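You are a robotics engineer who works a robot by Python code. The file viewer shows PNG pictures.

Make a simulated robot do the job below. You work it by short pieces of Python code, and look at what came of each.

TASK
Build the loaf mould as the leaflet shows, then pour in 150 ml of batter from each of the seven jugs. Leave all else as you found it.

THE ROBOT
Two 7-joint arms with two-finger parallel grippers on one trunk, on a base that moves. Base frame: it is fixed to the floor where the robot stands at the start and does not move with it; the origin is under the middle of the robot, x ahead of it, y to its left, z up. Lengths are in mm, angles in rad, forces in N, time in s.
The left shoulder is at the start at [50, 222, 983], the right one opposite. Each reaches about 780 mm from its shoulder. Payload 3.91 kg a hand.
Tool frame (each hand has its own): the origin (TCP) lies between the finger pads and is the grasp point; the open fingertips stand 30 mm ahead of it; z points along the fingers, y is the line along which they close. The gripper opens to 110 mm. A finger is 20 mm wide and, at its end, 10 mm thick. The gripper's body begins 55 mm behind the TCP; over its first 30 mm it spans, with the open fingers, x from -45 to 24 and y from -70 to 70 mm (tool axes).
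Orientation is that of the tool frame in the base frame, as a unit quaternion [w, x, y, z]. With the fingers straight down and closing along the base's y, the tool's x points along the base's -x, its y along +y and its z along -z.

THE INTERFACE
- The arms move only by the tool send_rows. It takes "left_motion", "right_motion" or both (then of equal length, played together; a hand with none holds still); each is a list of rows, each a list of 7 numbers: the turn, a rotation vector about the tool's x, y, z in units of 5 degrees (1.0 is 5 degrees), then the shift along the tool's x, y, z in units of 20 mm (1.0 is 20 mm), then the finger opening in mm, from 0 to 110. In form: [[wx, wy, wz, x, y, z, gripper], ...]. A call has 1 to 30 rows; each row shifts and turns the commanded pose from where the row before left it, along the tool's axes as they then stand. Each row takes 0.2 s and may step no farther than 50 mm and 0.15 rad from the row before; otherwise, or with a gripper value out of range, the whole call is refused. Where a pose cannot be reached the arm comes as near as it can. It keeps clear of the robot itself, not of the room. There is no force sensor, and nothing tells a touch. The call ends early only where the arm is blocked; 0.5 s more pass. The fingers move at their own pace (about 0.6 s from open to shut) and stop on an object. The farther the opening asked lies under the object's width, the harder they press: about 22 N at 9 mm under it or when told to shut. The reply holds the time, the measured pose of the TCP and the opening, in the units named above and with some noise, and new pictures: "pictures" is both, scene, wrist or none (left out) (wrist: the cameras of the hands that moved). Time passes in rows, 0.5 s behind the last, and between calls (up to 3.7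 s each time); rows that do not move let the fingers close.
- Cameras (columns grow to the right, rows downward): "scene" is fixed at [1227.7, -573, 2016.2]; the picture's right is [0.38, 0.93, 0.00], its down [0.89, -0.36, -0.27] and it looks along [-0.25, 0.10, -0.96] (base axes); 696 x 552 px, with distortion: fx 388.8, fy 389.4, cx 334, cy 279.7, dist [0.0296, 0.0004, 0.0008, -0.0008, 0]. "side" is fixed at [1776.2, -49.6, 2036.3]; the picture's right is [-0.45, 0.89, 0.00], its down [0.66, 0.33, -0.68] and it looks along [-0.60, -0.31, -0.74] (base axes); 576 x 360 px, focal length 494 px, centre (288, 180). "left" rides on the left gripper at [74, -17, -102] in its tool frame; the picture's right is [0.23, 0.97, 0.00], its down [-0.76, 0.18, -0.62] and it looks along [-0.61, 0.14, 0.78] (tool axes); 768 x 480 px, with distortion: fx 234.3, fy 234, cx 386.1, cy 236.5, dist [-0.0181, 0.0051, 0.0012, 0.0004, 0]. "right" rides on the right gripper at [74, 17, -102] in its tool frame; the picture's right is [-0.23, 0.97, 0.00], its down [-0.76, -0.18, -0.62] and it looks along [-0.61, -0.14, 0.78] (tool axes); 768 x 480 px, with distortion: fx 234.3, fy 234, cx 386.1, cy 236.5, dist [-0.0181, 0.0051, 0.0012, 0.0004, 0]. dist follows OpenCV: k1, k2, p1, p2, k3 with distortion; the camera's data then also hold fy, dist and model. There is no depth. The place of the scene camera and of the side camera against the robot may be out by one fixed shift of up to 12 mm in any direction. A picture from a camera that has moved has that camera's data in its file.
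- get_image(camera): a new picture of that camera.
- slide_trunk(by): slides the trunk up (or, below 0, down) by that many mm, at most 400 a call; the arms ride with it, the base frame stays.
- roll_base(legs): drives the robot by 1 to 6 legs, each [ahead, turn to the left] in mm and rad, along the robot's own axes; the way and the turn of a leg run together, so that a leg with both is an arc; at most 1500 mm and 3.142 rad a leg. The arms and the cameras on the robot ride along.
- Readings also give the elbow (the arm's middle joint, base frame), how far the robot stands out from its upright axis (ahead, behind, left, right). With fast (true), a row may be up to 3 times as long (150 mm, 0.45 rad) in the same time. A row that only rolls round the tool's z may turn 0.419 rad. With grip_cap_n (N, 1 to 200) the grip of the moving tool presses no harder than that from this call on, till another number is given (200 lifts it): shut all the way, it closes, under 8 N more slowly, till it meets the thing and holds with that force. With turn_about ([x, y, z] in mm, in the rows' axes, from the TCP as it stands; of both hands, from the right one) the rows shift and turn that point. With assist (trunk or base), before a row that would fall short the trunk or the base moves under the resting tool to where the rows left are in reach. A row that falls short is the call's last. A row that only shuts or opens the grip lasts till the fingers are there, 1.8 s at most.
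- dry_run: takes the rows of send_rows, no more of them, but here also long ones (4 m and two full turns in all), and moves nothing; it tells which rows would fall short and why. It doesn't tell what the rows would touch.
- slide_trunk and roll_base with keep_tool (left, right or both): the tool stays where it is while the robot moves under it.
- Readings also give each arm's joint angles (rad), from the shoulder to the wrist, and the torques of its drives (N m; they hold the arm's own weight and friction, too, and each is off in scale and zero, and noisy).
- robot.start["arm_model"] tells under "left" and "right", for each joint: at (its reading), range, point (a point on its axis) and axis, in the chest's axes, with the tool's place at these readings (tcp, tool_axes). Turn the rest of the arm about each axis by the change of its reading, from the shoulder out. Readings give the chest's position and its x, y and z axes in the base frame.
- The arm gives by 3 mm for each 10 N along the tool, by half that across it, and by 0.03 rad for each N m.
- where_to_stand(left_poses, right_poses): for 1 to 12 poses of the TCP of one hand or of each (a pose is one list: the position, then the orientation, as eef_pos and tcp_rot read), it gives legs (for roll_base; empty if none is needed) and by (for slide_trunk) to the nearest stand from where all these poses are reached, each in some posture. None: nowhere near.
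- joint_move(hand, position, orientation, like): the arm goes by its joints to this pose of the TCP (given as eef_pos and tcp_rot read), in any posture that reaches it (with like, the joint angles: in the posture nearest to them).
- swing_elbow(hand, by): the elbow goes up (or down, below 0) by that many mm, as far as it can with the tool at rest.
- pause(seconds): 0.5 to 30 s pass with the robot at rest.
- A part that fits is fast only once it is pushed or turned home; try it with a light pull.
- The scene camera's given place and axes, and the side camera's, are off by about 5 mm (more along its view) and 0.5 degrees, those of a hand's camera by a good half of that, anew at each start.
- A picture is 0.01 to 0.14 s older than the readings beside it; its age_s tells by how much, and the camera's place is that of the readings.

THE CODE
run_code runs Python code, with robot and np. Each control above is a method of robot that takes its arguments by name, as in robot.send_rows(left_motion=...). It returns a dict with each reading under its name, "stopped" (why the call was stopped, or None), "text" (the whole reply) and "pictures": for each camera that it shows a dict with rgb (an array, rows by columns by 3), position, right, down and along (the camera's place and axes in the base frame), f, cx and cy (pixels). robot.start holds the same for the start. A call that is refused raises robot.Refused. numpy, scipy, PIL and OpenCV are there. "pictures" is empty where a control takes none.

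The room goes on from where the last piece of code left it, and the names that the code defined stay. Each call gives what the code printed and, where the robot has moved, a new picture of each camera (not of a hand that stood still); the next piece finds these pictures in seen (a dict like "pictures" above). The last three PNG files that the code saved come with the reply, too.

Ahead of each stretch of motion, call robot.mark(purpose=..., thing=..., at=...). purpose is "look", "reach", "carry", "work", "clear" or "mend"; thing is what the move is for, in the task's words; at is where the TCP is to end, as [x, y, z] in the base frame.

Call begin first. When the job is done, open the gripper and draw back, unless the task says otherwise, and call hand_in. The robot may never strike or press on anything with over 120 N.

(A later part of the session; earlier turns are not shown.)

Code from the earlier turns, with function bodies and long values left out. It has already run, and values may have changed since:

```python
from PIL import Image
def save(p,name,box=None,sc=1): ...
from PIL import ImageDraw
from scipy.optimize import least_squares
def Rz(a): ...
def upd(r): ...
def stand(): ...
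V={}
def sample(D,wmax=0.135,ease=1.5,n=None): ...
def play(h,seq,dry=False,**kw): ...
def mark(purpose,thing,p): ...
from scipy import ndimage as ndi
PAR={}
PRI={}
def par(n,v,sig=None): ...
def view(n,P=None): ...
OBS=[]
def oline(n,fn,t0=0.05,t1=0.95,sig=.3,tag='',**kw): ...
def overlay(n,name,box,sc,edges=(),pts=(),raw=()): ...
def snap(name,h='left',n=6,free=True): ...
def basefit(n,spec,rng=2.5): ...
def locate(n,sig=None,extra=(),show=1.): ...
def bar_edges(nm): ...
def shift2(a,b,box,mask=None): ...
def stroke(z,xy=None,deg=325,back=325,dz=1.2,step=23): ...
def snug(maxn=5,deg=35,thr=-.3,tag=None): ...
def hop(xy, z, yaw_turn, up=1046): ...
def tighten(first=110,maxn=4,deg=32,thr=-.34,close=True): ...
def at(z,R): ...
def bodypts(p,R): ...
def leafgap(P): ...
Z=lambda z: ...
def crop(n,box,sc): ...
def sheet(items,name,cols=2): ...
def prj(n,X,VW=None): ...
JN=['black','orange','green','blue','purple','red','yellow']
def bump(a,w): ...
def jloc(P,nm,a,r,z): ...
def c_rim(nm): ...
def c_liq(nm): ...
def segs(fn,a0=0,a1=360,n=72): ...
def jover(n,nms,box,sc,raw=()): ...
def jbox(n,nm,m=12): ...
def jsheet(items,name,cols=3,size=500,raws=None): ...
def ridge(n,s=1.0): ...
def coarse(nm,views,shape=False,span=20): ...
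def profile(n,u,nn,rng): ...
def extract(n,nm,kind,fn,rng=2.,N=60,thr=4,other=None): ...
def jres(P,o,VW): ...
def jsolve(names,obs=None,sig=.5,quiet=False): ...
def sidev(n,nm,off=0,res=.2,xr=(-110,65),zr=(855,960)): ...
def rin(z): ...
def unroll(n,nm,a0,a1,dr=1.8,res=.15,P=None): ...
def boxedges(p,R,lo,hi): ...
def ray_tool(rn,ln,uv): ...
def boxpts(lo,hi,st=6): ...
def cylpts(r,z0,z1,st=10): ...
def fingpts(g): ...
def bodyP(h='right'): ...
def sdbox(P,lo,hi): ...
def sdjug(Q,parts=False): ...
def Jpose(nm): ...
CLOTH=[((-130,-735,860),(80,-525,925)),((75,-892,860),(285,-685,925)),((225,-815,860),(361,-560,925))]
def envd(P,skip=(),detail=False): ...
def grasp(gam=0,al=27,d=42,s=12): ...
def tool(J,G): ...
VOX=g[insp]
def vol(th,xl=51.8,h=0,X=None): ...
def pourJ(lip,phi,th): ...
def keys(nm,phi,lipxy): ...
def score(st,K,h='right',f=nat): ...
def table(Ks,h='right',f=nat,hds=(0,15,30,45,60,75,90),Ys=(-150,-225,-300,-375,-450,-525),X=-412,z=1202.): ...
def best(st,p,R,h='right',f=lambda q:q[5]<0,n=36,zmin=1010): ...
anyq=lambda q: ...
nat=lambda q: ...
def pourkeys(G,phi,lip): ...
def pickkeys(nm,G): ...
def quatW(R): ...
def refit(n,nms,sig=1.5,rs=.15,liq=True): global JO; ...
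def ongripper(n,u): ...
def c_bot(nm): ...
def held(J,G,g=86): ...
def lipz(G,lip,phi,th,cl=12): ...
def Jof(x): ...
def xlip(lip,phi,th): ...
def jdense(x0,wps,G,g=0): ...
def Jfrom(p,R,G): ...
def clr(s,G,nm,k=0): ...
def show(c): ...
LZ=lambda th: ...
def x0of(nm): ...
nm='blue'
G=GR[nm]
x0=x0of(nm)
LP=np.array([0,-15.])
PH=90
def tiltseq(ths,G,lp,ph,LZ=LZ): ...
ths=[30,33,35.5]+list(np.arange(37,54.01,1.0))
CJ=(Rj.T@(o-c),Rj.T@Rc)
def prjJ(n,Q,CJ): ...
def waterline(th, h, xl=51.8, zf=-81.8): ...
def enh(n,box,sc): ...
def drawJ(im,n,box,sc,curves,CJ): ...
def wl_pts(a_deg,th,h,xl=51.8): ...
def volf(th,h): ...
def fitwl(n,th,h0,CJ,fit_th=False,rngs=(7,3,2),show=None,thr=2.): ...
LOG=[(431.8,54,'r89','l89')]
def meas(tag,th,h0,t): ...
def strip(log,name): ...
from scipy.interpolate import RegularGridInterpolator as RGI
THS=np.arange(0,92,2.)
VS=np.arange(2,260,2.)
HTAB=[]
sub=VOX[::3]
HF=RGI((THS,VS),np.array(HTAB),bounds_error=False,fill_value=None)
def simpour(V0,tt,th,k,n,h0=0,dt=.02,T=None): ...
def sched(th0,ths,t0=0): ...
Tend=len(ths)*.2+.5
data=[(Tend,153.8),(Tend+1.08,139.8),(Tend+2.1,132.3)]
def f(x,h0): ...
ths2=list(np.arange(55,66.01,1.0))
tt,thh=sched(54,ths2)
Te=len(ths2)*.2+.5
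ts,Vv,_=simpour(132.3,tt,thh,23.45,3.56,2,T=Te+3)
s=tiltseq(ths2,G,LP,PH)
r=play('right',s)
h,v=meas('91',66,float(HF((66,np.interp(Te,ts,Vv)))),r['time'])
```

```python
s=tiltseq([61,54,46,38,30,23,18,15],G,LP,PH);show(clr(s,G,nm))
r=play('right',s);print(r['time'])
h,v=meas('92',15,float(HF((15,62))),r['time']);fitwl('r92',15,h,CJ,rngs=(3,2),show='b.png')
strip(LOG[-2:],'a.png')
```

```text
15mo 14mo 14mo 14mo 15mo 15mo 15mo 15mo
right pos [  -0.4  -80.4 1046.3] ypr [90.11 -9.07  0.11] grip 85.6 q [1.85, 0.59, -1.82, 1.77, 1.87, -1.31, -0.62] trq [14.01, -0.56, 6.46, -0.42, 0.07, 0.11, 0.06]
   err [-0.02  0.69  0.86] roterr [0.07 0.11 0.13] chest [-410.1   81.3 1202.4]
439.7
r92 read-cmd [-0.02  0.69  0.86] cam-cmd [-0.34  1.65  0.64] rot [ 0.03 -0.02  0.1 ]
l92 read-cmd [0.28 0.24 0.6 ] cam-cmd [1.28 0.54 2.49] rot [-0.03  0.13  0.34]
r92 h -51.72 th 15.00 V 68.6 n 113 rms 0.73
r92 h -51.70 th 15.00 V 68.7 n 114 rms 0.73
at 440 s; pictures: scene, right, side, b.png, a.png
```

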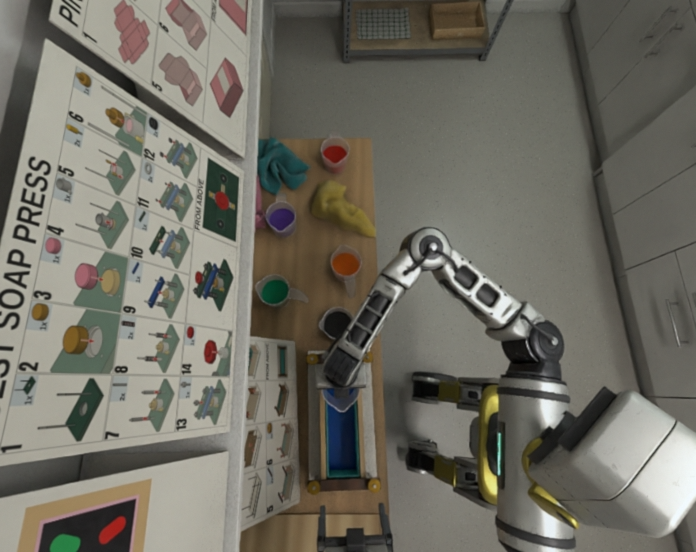

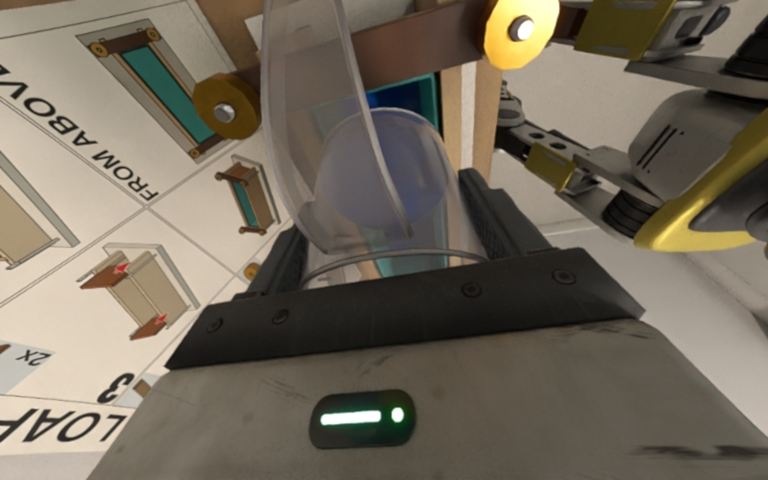

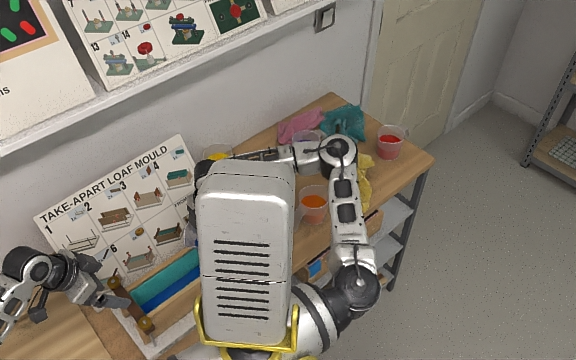

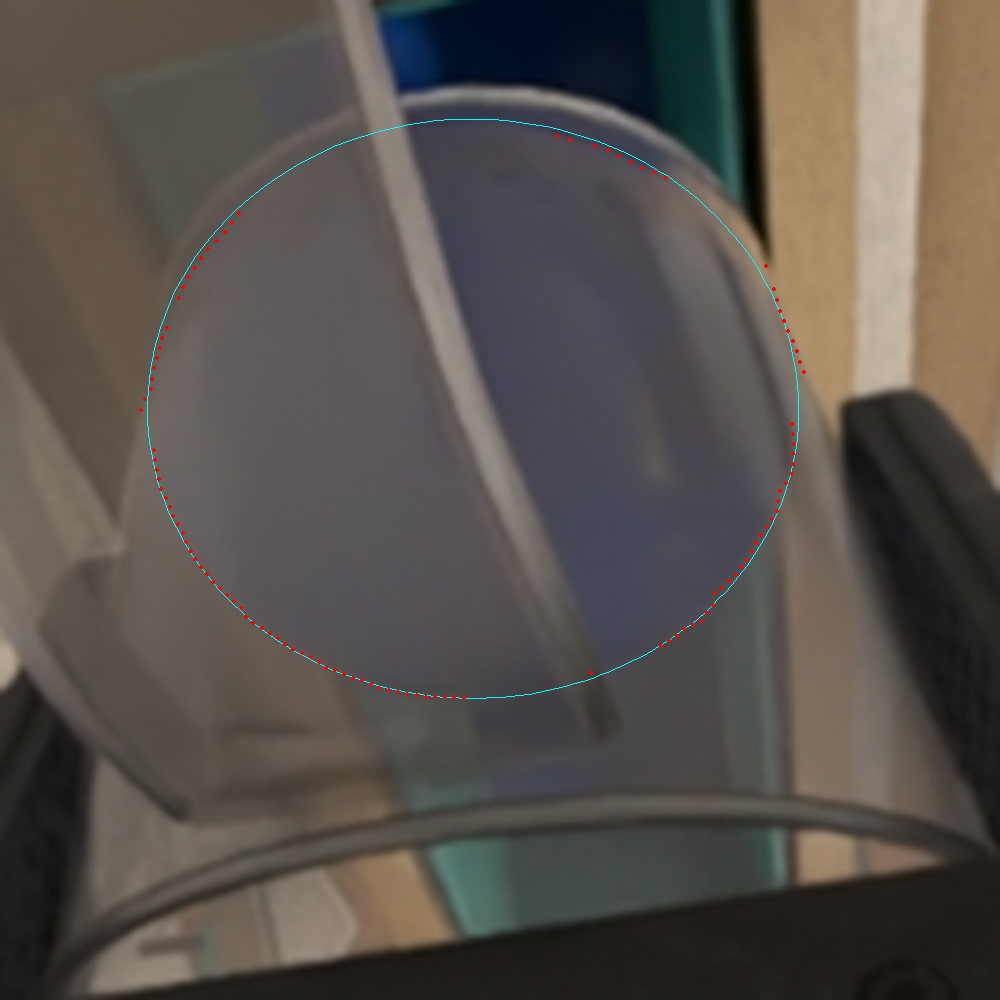

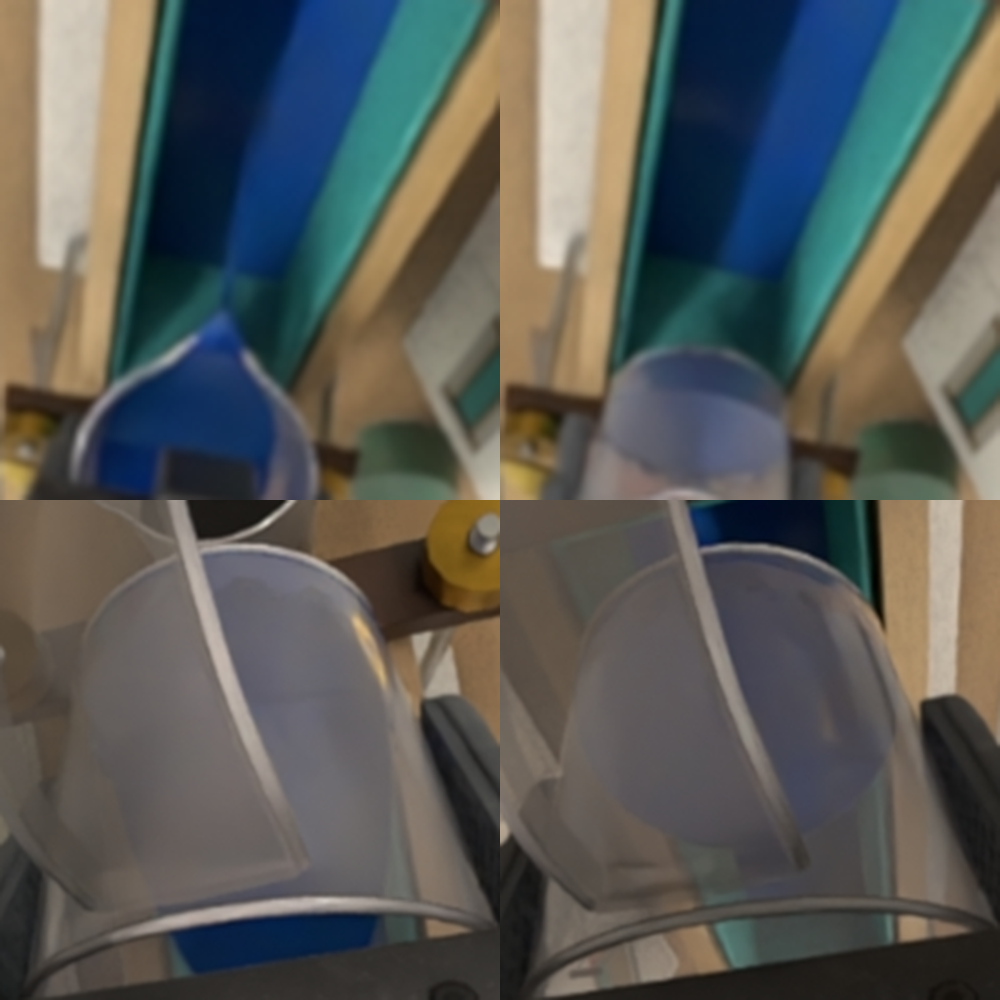

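```python
snap('r92','right',14,free=False)
def wl2(a_deg,th,h,dr):
    t=np.radians(th);a=np.radians(a_deg);z=np.zeros_like(a)
    for i in range(8):
        r=42.9+.054*z+dr;z=(h+(r*np.cos(a)-51.8)*np.sin(t))/np.cos(t)
    return np.c_[r*np.cos(a),r*np.sin(a),z]
def edgepts(n,fn,a,CJ,rng=2.5,thr=1.2,chan=None):
    U=prjJ(n,fn(a),CJ);U2=prjJ(n,fn(a+.3),CJ);O_=[]
    for ai,u,u2 in zip(a,U,U2):
        d=(u2-u)/np.linalg.norm(u2-u);nn=np.array([-d[1],d[0]]);s_=np.arange(-rng-1.5,rng+1.51,.1);pr=np.mean([profile(n,u+k*d,nn,rng)[1] for k in(-1,0,1)],0)
        g=ndi.gaussian_filter1d(pr,6,axis=0,order=1,mode='nearest')*10;g=np.linalg.norm(g,axis=1) if chan is None else np.abs(g@chan);i=15+np.argmax(g[15:-15])
        if g[i]>thr and 15<i<len(s_)-16: O_.append((ai,u+s_[i]*nn,nn))
    return [np.array([o[k] for o in O_]) for k in range(3)]
for n,th,h0,a in(('r92',15,-51.7,np.r_[-75:85:2.,100:178:2.,180:250:2.]),('r87',0,-39,np.r_[-80:-30:2.,30:80:2.,100:175:2.,190:260:2.]),('r88',28,-10.4,np.r_[-80:-30:2.,30:80:2.,100:175:2.,190:260:2.])):
    A,UV,NN=edgepts(n,lambda a:wl2(a,th,h0,-.3 if n=='r92' else 0),a,CJ)
    for free_ in(0,1):
        f=lambda y:((prjJ(n,wl2(A,th+y[2]*free_,y[0],y[1]),CJ)-UV)*NN).sum(1)
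        r=least_squares(f,[h0,0,0],loss='cauchy',f_scale=.3);Q=wl2(np.array([90.]),th+r.x[2],r.x[0],r.x[1])[0]
        print(n,r.x.round(2),'level on axis %.2f r %.2f'%(Q[2],Q[1]),len(A),np.median(np.abs(r.fun)).round(2))
    if n=='r92':
        box=(290,90,490,290);im=crop(n,box,5);im=Image.fromarray(np.clip((np.array(im).astype(float)-50)*3,0,255).astype('u1'));d=ImageDraw.Draw(im)
        for u in UV: u=(u+.5-box[:2])*5;d.ellipse([u[0]-1,u[1]-1,u[0]+1,u[1]+1],fill='red')
        im.save('a.png')
```

```text
r92 read-cmd [-0.02  0.69  0.86] cam-cmd [-0.34  1.65  0.64] rot [ 0.03 -0.02  0.1 ]
r92 [-51.43  -0.4    0.  ] level on axis -67.13 r 38.87 123 0.37
r92 [-51.14  -0.48   0.29] level on axis -67.18 r 38.80 123 0.3
r87 [-38.69  -0.38   0.  ] level on axis -38.69 r 40.43 104 0.32
r87 [-38.95  -0.27  -0.29] level on axis -38.68 r 40.55 104 0.27
r88 [-10.05  -0.04   0.  ] level on axis -38.92 r 40.76 110 0.6
r88 [-11.02   0.45  -1.02] level on axis -38.74 r 41.26 110 0.58
at 440 s; pictures: a.png
```

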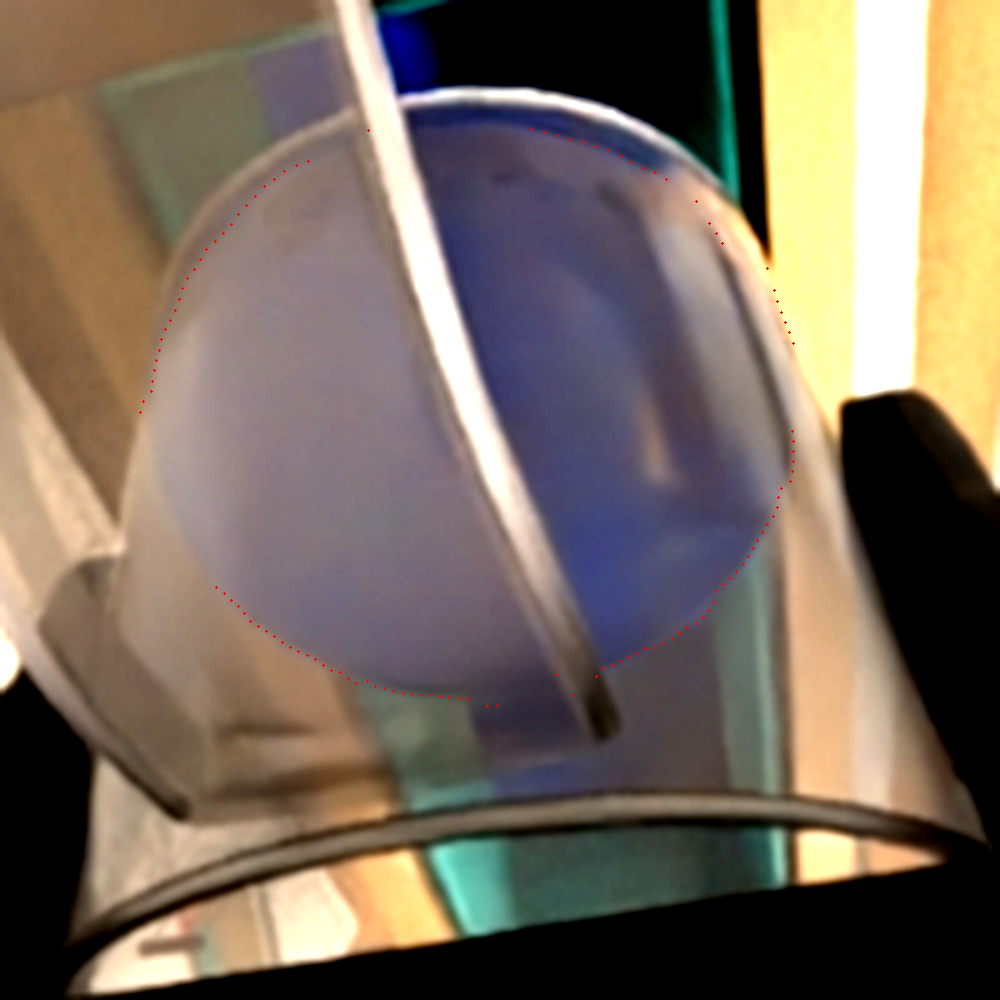

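```python
par('li',[-0.2,5.9,0,35.5,128.5,886,.012,969.5],[2,2,.5,3,4,3,.03,1]) # cx,cy,yaw,half width and half length at floor,floor z,taper,rim z
def lrect(P,z):
    c=P['li'];e=c[6]*(z-c[5]);C=np.array([[sx*(c[3]+e),sy*(c[4]+e),0] for sx,sy in((-1,-1),(1,-1),(1,1),(-1,1))]);return C@Rz(c[2]).T+[c[0],c[1],z]
def ledges(z): return [(lambda P,i=i:(lrect(P,z(P))[i],lrect(P,z(P))[(i+1)%4])) for i in range(4)]
FL=ledges(lambda P:P['li'][5]);RM=ledges(lambda P:P['li'][7]);VE=[(lambda P,i=i:(lrect(P,P['li'][5])[i],lrect(P,P['li'][7])[i])) for i in range(4)]
def boost(f):
    a=np.array(Image.open(f)).astype(float);Image.fromarray(np.clip((a/255)**.75*300,0,255).astype('u1')).save(f)
ims=[]
for n,b in(('l69',(310,0,590,160)),('l74',(180,0,460,160)),('l66_2',(90,30,440,230)),('l65',(420,0,768,270)),('l50',(0,10,350,280)),('l70',(320,0,540,280))):
    sc=min(760/(b[2]-b[0]),440/(b[3]-b[1]));overlay(n,'t.png',b,sc,edges=FL+RM+VE);boost('t.png');ims.append(Image.open('t.png').copy())
M=Image.new('RGB',(1520,1320))
for i,im in enumerate(ims): M.paste(im,((i%2)*760,(i//2)*440))
M.save('a.png')
```

```text
at 440 s; pictures: t.png, a.png
```

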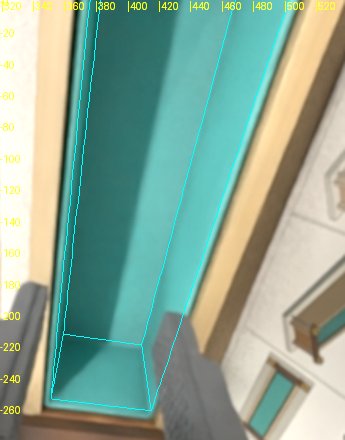

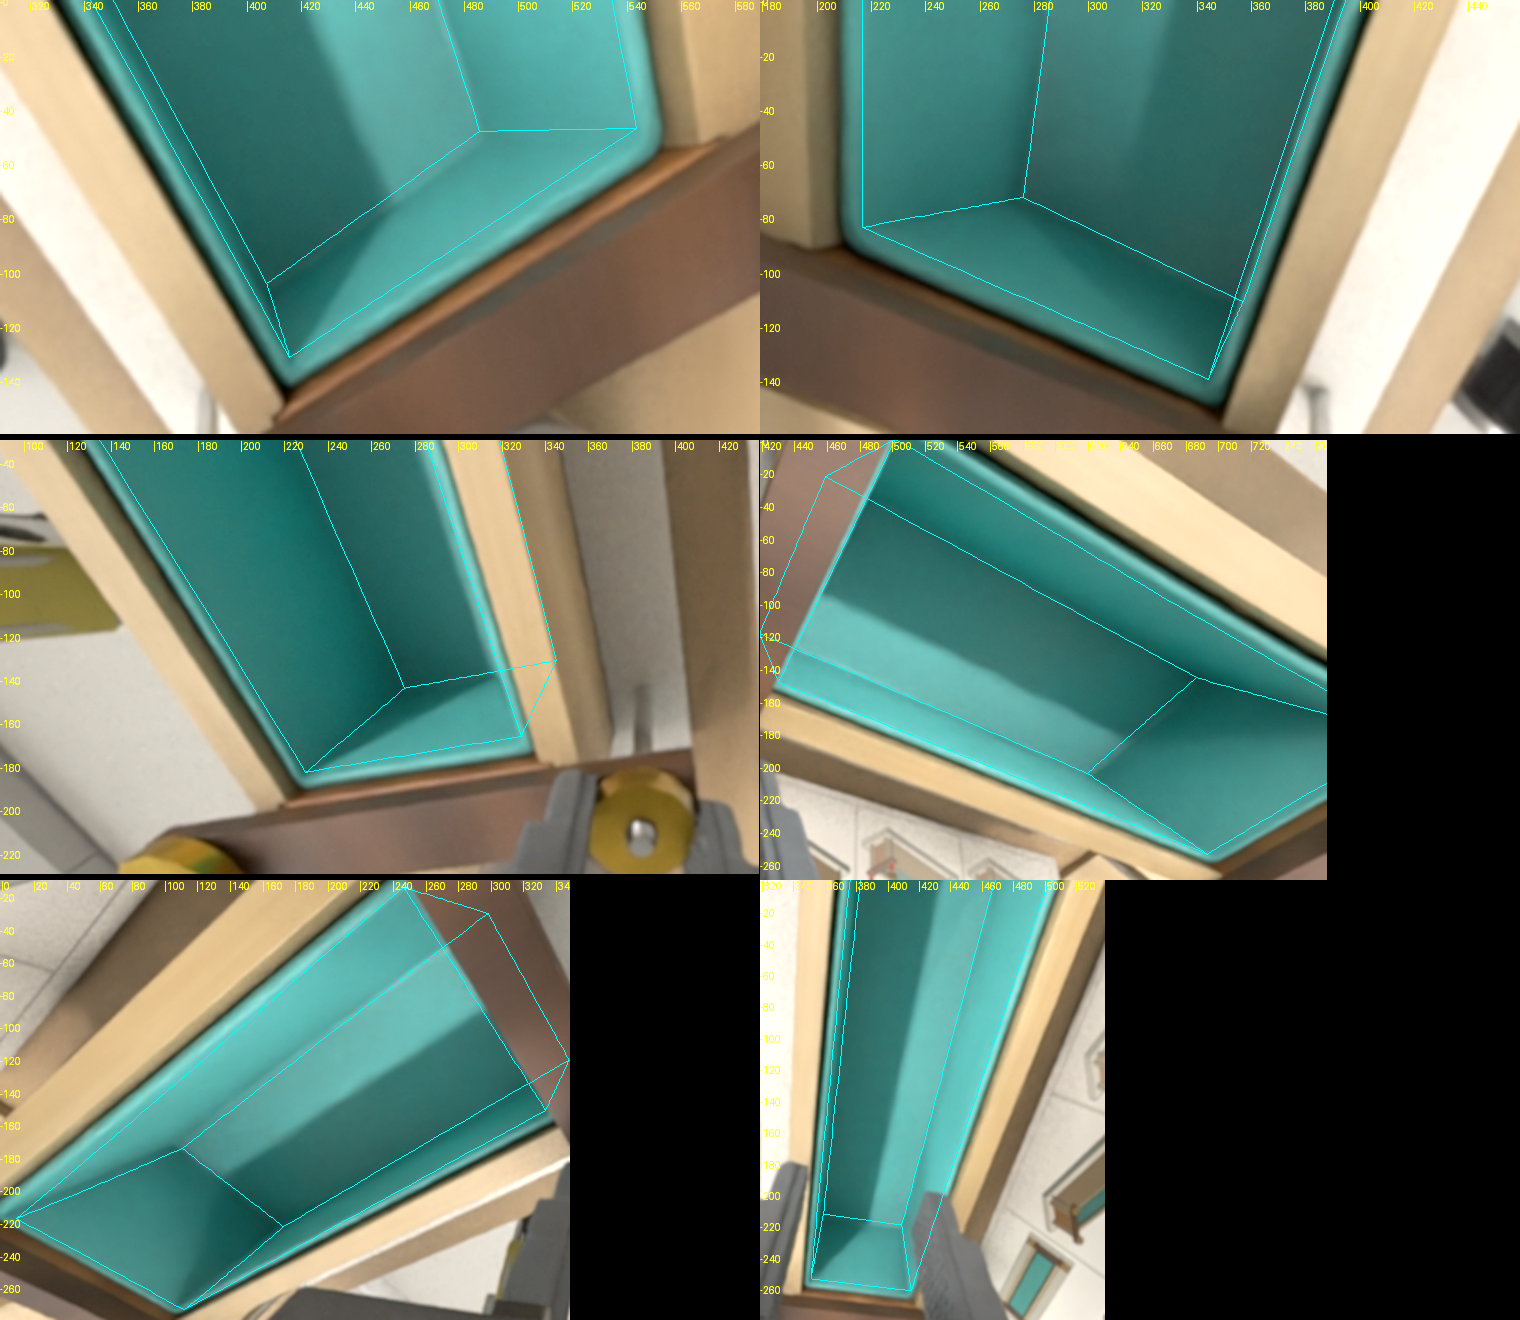

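```python
k0=len(OBS)
spec={'l69':[(FL[0],.05,.95),(FL[1],.02,.15),(FL[3],.85,.98),(VE[1],.1,.9)],'l74':[(FL[2],.15,.95),(FL[1],.82,.98),(VE[2],.1,.9)],'l66_2':[(FL[0],.05,.6),(FL[3],.6,.98),(VE[0],.1,.9)],'l65':[(FL[2],.05,.95),(FL[1],.3,.98),(FL[3],.02,.7),(VE[2],.1,.9),(VE[3],.1,.6)],'l50':[(FL[2],.05,.95),(FL[1],.3,.98),(FL[3],.02,.6),(VE[2],.1,.9),(VE[3],.1,.9)],'l70':[(FL[0],.1,.9),(FL[1],.02,.7)],'l58':[(FL[0],.1,.9),(FL[1],.02,.3)]}
def lineobs(n,fn,t0,t1,rng=3.5,nseg=4,thr=.35,chan=None):
    # low-contrast straight edge: average the profile along stretches of it
    A,Bp=fn(PAR);pts=[]
    for a,b in zip(np.linspace(t0,t1,nseg+1)[:-1],np.linspace(t0,t1,nseg+1)[1:]):
        U=prj(n,A+(Bp-A)*np.linspace(a,b,15)[:,None]);d=U[-1]-U[0];d/=np.linalg.norm(d);nn=np.array([-d[1],d[0]])
        if U.min()<2 or U[:,0].max()>765: continue
        s_=np.arange(-rng-1.5,rng+1.51,.1);pr=np.mean([profile(n,u,nn,rng)[1] for u in U],0);g=ndi.gaussian_filter1d(pr,6,axis=0,order=1,mode='nearest')*10
        g=np.linalg.norm(g,axis=1) if chan is None else np.abs(g@chan);i=15+np.argmax(g[15:-15])
        if g[i]>thr and 15<i<len(s_)-16: pts.append(((a+b)/2,U[7]+s_[i]*nn,nn))
    if pts: return dict(n=n,nm='liner',kind='l',fn=lambda P,t,fn=fn:fn(P)[0]+(fn(P)[1]-fn(P)[0])*t[:,None],a=np.array([p[0] for p in pts]),uv=np.array([p[1] for p in pts]),nn=np.array([p[2] for p in pts]))
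for it in range(2):
    LO_=[o for n,L in spec.items() for o in [lineobs(n,*x,rng=3.5-1.5*it) for x in L] if o]
    jsolve(['li']+['v_'+n for n in spec],LO_,sig=.4)
VW={n:view(n) for n in spec};print([(o['n'],jres(PAR,o,VW).round(1).tolist()) for o in LO_])
```

```text
li [ -0.74   5.35  -0.08  36.88 129.91 886.63   0.   969.5 ] +- [0.54 0.68 0.16 0.32 0.98 1.66 0.01 1.  ]
li [ -1.18   5.33  -0.22  37.43 131.51 886.17  -0.01 969.5 ] +- [0.47 0.5  0.13 0.27 0.63 1.32 0.01 1.  ]
[('l69', [0.0, -0.1, -0.1, -0.2]), ('l69', [0.3, -0.2, 0.1]), ('l69', [0.8, -0.0, -0.8]), ('l69', [1.6, -2.2, 0.9]), ('l74', [0.3, 0.2, 0.1]), ('l74', [-0.1, -0.1, 0.2, -0.1]), ('l74', [0.4, 0.1, -0.1, 0.3]), ('l66_2', [-0.4]), ('l66_2', [0.1, -0.1, 0.1, -0.0]), ('l66_2', [0.7, -0.1, -2.2]), ('l65', [-0.2, -0.8, 0.9]), ('l65', [0.6, 1.4]), ('l65', [0.3, -0.2, -0.1, 0.8]), ('l65', [-0.2, -0.3, -0.1]), ('l65', [1.4, 1.8, -0.1, -0.4]), ('l50', [1.6, 0.9, -0.9, -1.1]), ('l50', [0.0, -1.3]), ('l50', [0.5, -0.4, -1.1]), ('l50', [-0.1]), ('l70', [-0.1, -0.8, -0.3, 0.3]), ('l70', [-0.0, 0.0, 0.1, 0.1]), ('l58', [0.5, -0.1]), ('l58', [-0.1, -0.0, 0.2])]
at 440 s; pictures: none, as the robot has not moved
```

```python
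PAR['li'][:]=[-0.8,5.4,-.1,37.3,131.2,886,0,969.5]
snap('l92','left',16,free=False)
par('lz',[893.],[30])
LE=ledges(lambda P:P['lz'][0])
def linerlevel(n,z0,segs_,pose_from=None,chan=None,thr=.3):
    if pose_from:
        for k in('position','right','down','along'): V[n][k]=V[pose_from][k]
        PAR['v_'+n]=PAR['v_'+pose_from].copy()
    out=[]
    for e,t0,t1 in segs_:
        PAR['lz'][0]=z0;PRI['lz']=(np.array([z0]),np.array([30.]))
        for rng in(2.5,1.5):
            o=lineobs(n,LE[e],t0,t1,rng=rng,nseg=4,thr=thr,chan=chan)
            if o: jsolve(['lz'],[o],quiet=True)
        out.append(round(float(PAR['lz'][0]),2) if o else None)
    return out
n='l84';PRI['v_'+n]=(np.zeros(6),np.array([1.]*3+[.15]*3));k0=len(OBS)
basefit(n,[('b',-1,0,.05,.8),('be',1,0,.45,.98)]);
for i in(0,1): oline(n,bar_edges('KN')[i],.25,.75,rng=2,tag='bar')
locate(n)
SG=[(0,.08,.4),(0,.6,.92),(1,.04,.3),(1,.3,.55)]
for n,z in(('l84',886),('l88',886),('l89',889),('l90_1',890),('l91',893),('l92',893)): print(n,linerlevel(n,z,SG,'l84'))
print('shift',shift2('l84','l92',(305,55,350,105)),shift2('l84','l92',(465,105,510,145)),shift2('l84','l92',(425,170,490,215)))
```

```text
l92 read-cmd [0.28 0.24 0.6 ] cam-cmd [1.28 0.54 2.49] rot [-0.03  0.13  0.34]
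l84 tcp [ -13.19  185.66 1135.85] [-89.53 -29.92  -0.03] minus cmd [0.81 0.66 0.85] [0.08 0.03 0.45]
l84 [879.55, 884.75, None, 880.37]
l88 [886.45, 886.46, 908.38, 883.92]
l89 [891.29, 890.41, 893.44, 893.26]
l90_1 [891.5, 890.94, 893.19, 893.28]
l91 [893.76, 893.72, 898.82, 897.66]
l92 [894.21, 894.24, 897.45, 897.69]
shift (array([-0.12, -0.14]), np.float64(0.004)) (array([ 0.21, -0.24]), np.float64(0.025)) (array([0.28, 0.08]), np.float64(0.064))
at 440 s; pictures: none, as the robot has not moved
```

```python
KQ=(23.45,3.56,2)
def predict(V0,th0,ths,KQ=KQ,extra=0):
    tt,thh=sched(th0,ths);Te=len(ths)*.2+.5+extra;ts,Vv,_=simpour(V0,tt,thh,*KQ,T=Te,dt=.025);return Vv[-1],(-np.diff(Vv)/.025).max()
BACK=[61,54,46,38,30,23,18,15]
print('after return',predict(63.5,66,BACK))
v0=predict(63.5,66,BACK)[0]
for top_ in(67,68,69):
    for m in(0,1,2,3,4,5):
        ths=[20,28,36,44,52,58,63,top_-1.2,top_]+[top_]*m+[top_-5]+BACK[1:];print(top_,m,round(v0-predict(v0,15,ths)[0],1),end=' | ')
    print()
```

```text
after return (np.float64(61.56183398474963), np.float64(6.94686896884491))
67 0 2.1 | 67 1 3.5 | 67 2 4.7 | 67 3 5.8 | 67 4 6.7 | 67 5 7.5 | 
68 0 3.4 | 68 1 5.5 | 68 2 7.1 | 68 3 8.5 | 68 4 9.7 | 68 5 10.7 | 
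69 0 5.2 | 69 1 7.9 | 69 2 10.0 | 69 3 11.6 | 69 4 13.0 | 69 5 14.2 |
at 440 s; pictures: none, as the robot has not moved
```

```python
top_=68.5;ths=[20,28,36,44,52,58,63,top_-1.2,top_]+[top_]*3+[top_-5]+BACK[1:]
s=tiltseq(ths,G,LP,PH);play('right',s,dry=True)
mark('work','jug of blue batter',s[-1][0])
r=play('right',s);print(r['time'])
def restlevel(n,th,z0,CJ,show=None,a=np.r_[-75:85:2.,100:178:2.,180:250:2.],chan=None):
    t=np.radians(th);h0=z0*np.cos(t)+51.8*np.sin(t);x=np.array([h0,-.4])
    for rng in(5,2.5,1.8):
        A,UV,NN=edgepts(n,lambda a:wl2(a,th,*x),a,CJ,rng=rng,chan=chan)
        r=least_squares(lambda y:np.r_[((prjJ(n,wl2(A,th,y[0],y[1]),CJ)-UV)*NN).sum(1),(y[1]+.4)*4],x,loss='cauchy',f_scale=.3);x=r.x
    Q=wl2(np.array([90.]),th,*x)[0];print(n,'level on axis %.2f r %.2f n %d med %.2f'%(Q[2],Q[1],len(A),np.median(np.abs(r.fun))))
    if show:
        box=(290,90,490,290);im=crop(n,box,5);im=Image.fromarray(np.clip((np.array(im).astype(float)-40)*2.2,0,255).astype('u1'));drawJ(im,n,box,5,[(wl2(np.arange(0,361,3.),th,*x),'cyan')],CJ);d=ImageDraw.Draw(im)
        for u in UV: u=(u+.5-box[:2])*5;d.ellipse([u[0]-1.5,u[1]-1.5,u[0]+1.5,u[1]+1.5],fill='red')
        im.save(show)
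    return Q[2]
def poured(z0,z1): f=lambda z:40.65+.056*(z+39);return np.pi/3*(z0-z1)*(f(z0)**2+f(z0)*f(z1)+f(z1)**2)/1000
snap('r93','right',12,free=False);snap('l93','left',12,free=False)
z1=restlevel('r92',15,-67,CJ);z2=restlevel('r93',15,-69,CJ,'a.png');print(poured(-38.8,z1),poured(-38.8,z2))
print(linerlevel('l93',894,SG,'l84'))
```

```text
20 rows every row is in reach
Traceback (most recent call last):
  File "code162", line 4, in <module>
    r=play('right',s);print(r['time'])
  File "code12", line 49, in play
    r=upd(robot.send_rows(**{h+'_motion':rows[i:i+m]},**kw))
          ~~~~~~~~~~~~~~~^^^^^^^^^^^^^^^^^^^^^^^^^^^^^^^^^^
Refused: row 14 steps farther than a row can; nothing moved
at 440 s; pictures: scene, side
```

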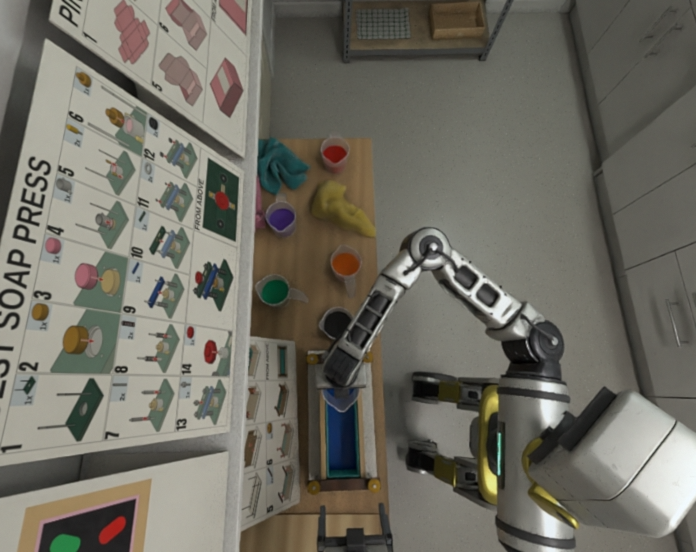

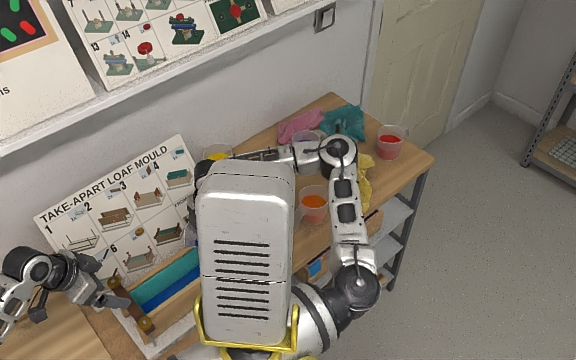

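```python
def back(t): return [t-5,t-12.5,t-20.5,t-28.5,t-36.5,t-44,(t-44)*.33+10,15]
ths=[20,28,36,44,52,58,63,top_-1.2,top_]+[top_]*3+back(top_);print(ths,v0-predict(v0,15,ths)[0])
s=tiltseq(ths,G,LP,PH)
r=play('right',s);print(r['time'])
def restlevel(n,th,z0,CJ,show=None,a=np.r_[-75:85:2.,100:178:2.,180:250:2.],chan=None):
    t=np.radians(th);h0=z0*np.cos(t)+51.8*np.sin(t);x=np.array([h0,-.4])
    for rng in(5,2.5,1.8):
        A,UV,NN=edgepts(n,lambda a:wl2(a,th,*x),a,CJ,rng=rng,chan=chan)
        r=least_squares(lambda y:np.r_[((prjJ(n,wl2(A,th,y[0],y[1]),CJ)-UV)*NN).sum(1),(y[1]+.4)*4],x,loss='cauchy',f_scale=.3);x=r.x
    Q=wl2(np.array([90.]),th,*x)[0];print(n,'level on axis %.2f r %.2f n %d med %.2f'%(Q[2],Q[1],len(A),np.median(np.abs(r.fun))))
    if show:
        box=(290,90,490,290);im=crop(n,box,5);im=Image.fromarray(np.clip((np.array(im).astype(float)-40)*2.2,0,255).astype('u1'));drawJ(im,n,box,5,[(wl2(np.arange(0,361,3.),th,*x),'cyan')],CJ);d=ImageDraw.Draw(im)
        for u in UV: u=(u+.5-box[:2])*5;d.ellipse([u[0]-1.5,u[1]-1.5,u[0]+1.5,u[1]+1.5],fill='red')
        im.save(show)
    return Q[2]
def poured(z0,z1): f=lambda z:40.65+.056*(z+39);return np.pi/3*(z0-z1)*(f(z0)**2+f(z0)*f(z1)+f(z1)**2)/1000
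snap('r93','right',12,free=False);snap('l93','left',12,free=False)
z1=restlevel('r92',15,-67,CJ);z2=restlevel('r93',15,-69,CJ,'a.png');print(poured(-38.8,z1),poured(-38.8,z2))
print(linerlevel('l93',894,SG,'l84'))
```

```text
[20, 28, 36, 44, 52, 58, 63, 67.3, 68.5, 68.5, 68.5, 68.5, 63.5, 56.0, 48.0, 40.0, 32.0, 24.5, 18.085, 15] 10.02087552511886
right pos [  -0.2  -80.2 1045.4] ypr [90.22 -8.94  0.2 ] grip 85.6 q [1.84, 0.59, -1.82, 1.77, 1.86, -1.31, -0.61] trq [13.48, -1.4, 6.24, -0.16, 0.0, 0.1, 0.1]
   err [ 0.23  0.88 -0.04] roterr [-0.06  0.2   0.25] chest [-410.4   81.3 1203.9]
444.2
r93 read-cmd [ 0.23  0.88 -0.04] cam-cmd [0.19 1.5  0.94] rot [-0.06  0.1   0.13]
l93 read-cmd [0.3  0.46 0.5 ] cam-cmd [1.25 0.63 2.39] rot [-0.04  0.15  0.4 ]
r92 level on axis -67.16 r 38.91 n 137 med 0.38
r93 level on axis -71.29 r 40.00 n 119 med 0.44
141.61805951103418 161.33221688416975
[894.25, 894.46, 898.0, 897.92]
at 444 s; pictures: scene, side, a.png
```

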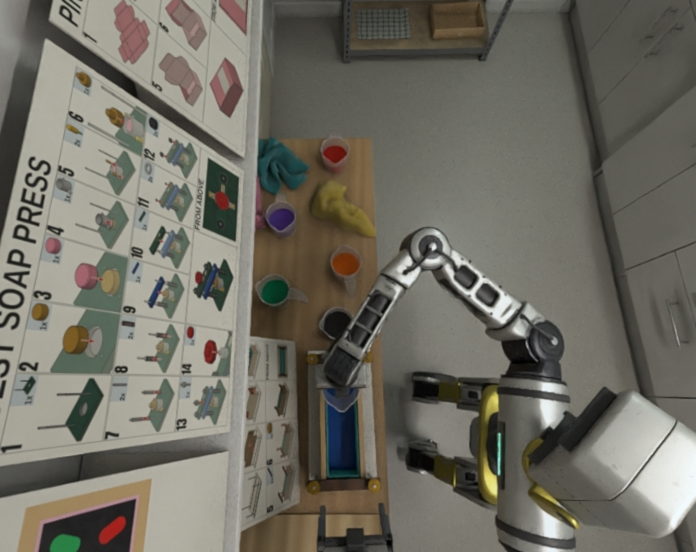

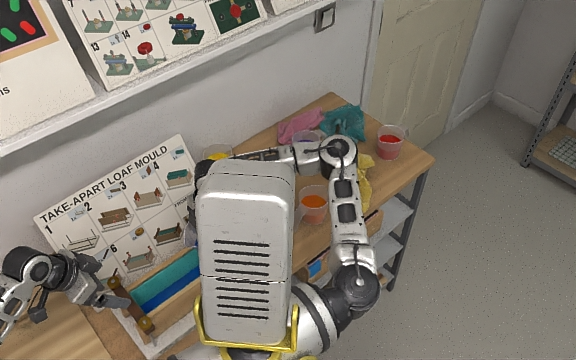

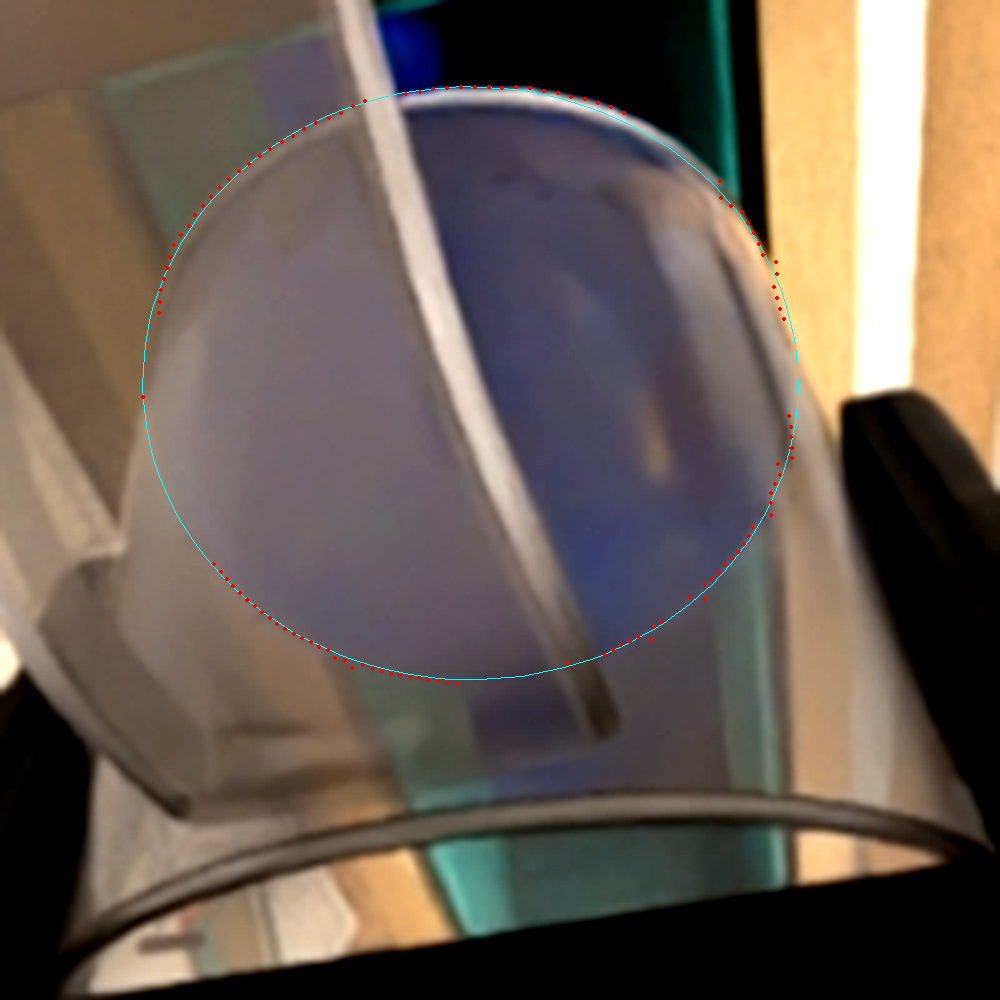

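```python
def farlevel(n,th,z0,CJ,show=None,a=np.r_[-62:70:1.5],dr=-.4,chan=None,thr=1.2):
    t=np.radians(th);x=np.array([z0*np.cos(t)+51.8*np.sin(t)])
    for rng in(5,2.5,1.5):
        A,UV,NN=edgepts(n,lambda a:wl2(a,th,x[0],dr),a,CJ,rng=rng,chan=chan,thr=thr)
        r=least_squares(lambda y:((prjJ(n,wl2(A,th,y[0],dr),CJ)-UV)*NN).sum(1),x,loss='cauchy',f_scale=.3);x=r.x
    Q=wl2(np.array([90.]),th,x[0],dr)[0];print(n,'level on axis %.2f n %d med %.2f'%(Q[2],len(A),np.median(np.abs(r.fun))))
    if show:
        box=(290,90,490,290);im=crop(n,box,5);im=Image.fromarray(np.clip((np.array(im).astype(float)-40)*2.2,0,255).astype('u1'));drawJ(im,n,box,5,[(wl2(np.arange(0,361,3.),th,x[0],dr),'cyan')],CJ);d=ImageDraw.Draw(im)
        for u in UV: u=(u+.5-box[:2])*5;d.ellipse([u[0]-1.5,u[1]-1.5,u[0]+1.5,u[1]+1.5],fill='red')
        im.save(show)
    return Q[2]
z0=farlevel('r87',0,-39,CJ,a=np.r_[-85:-25:1.5,25:85:1.5],dr=-.2);z1=farlevel('r92',15,-67,CJ);z2=farlevel('r93',15,-69,CJ,'a.png');print(poured(-38.8,z1),poured(-38.8,z2))
xs=xlip(np.r_[LP,LZ(15)],PH,15)
wps=[(np.r_[12,-150,1118,76,4],30,60),(x0+[0,0,112,0,0],40,45),(x0+[0,0,12,0,0],26,4),(x0+[0,0,-1.,0,0],8,0)]
s=sample(jdense(xs,wps,G),wmax=.135,ease=1.8);print(len(s));show(clr(s,G,nm));play('right',s,dry=True)
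```

```text
r87 level on axis -38.88 n 66 med 0.18
r92 level on axis -67.06 n 78 med 0.35
r93 level on axis -69.80 n 62 med 0.33
141.1668569855573 154.25625300578076
20
19mo 14mo 15mo 17mo 18mo 30mo 54mo 60pu 59bl 52gr 46gr 40gr 38gr 37gr 23pu 14pu 16pu 13or 7or 5or
20 rows every row is in reach
at 444 s; pictures: scene, side, a.png
```

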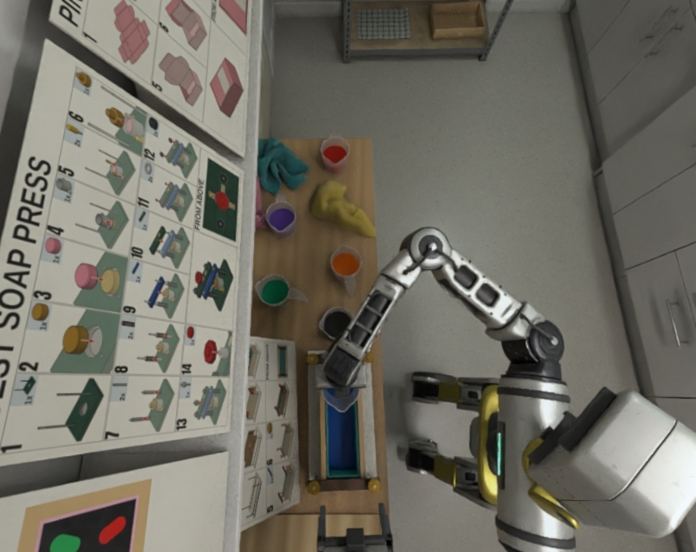

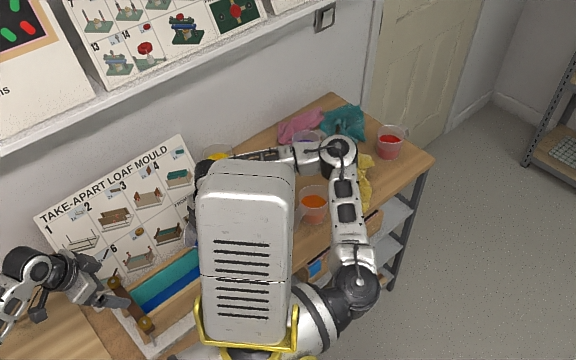

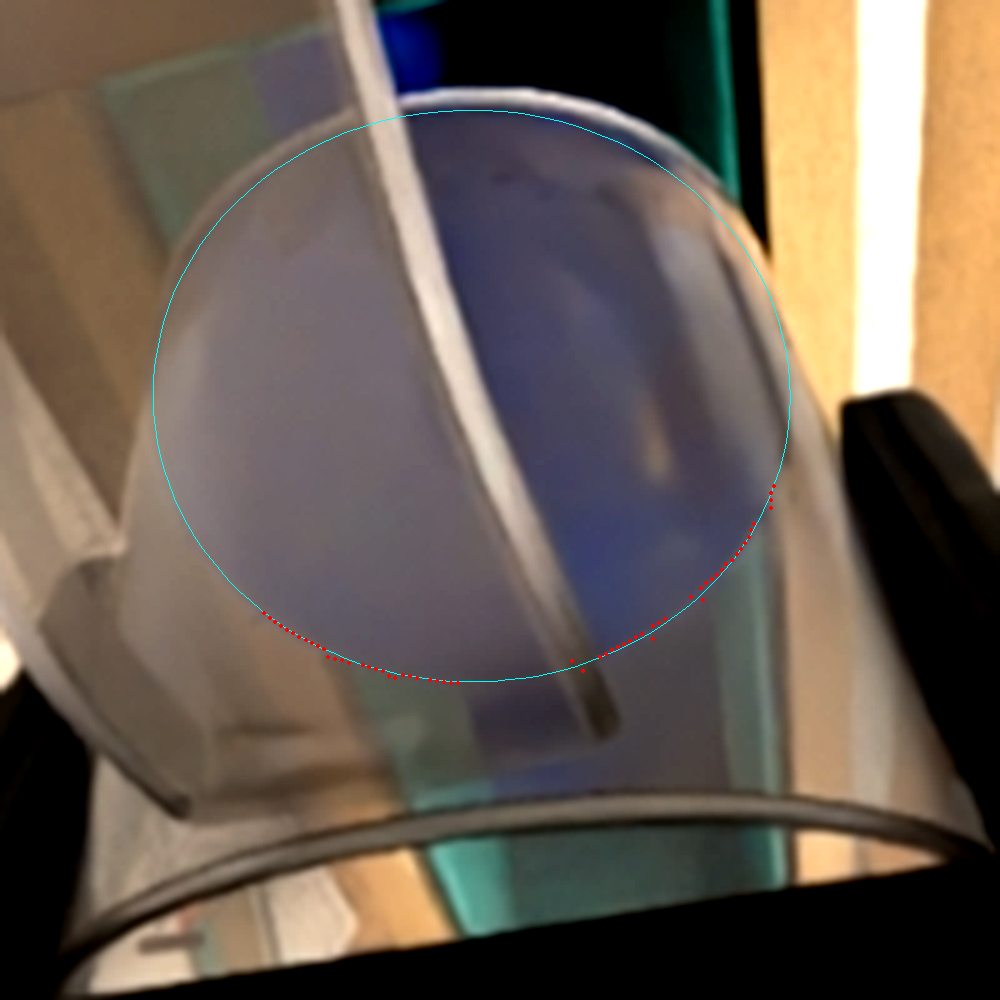

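```python
import inspect
print(PAR['js'],PAR['jl'],PAR.get('jf'),[ (k,PAR['lv_'+k]) for k in JN])
print(CJ); print(CLOTH)
p=robot.get_image(camera='scene')['pictures']['scene']; save(p,'a.png',None,2)
save(V['r93'],'b.png',None,1.5);save(V['l93'],'c.png',None,1.5)
```

```text
[946.33  43.77   8.86  29.47  -0.17  37.  ] [40.82  0.07] [ 39.5 863.8] [('black', array([906.86])), ('orange', array([907.2])), ('green', array([907.43])), ('blue', array([907.69])), ('purple', array([907.67])), ('red', array([907.07])), ('yellow', array([907.39]))]
(array([-110.13,   15.8 ,   29.45]), array([[ 0.21,  0.44,  0.87],
       [ 0.97, -0.17, -0.14],
       [ 0.09,  0.88, -0.47]]))
[((-130, -735, 860), (80, -525, 925)), ((75, -892, 860), (285, -685, 925)), ((225, -815, 860), (361, -560, 925))]
at 444 s; pictures: a.png, b.png, c.png
```

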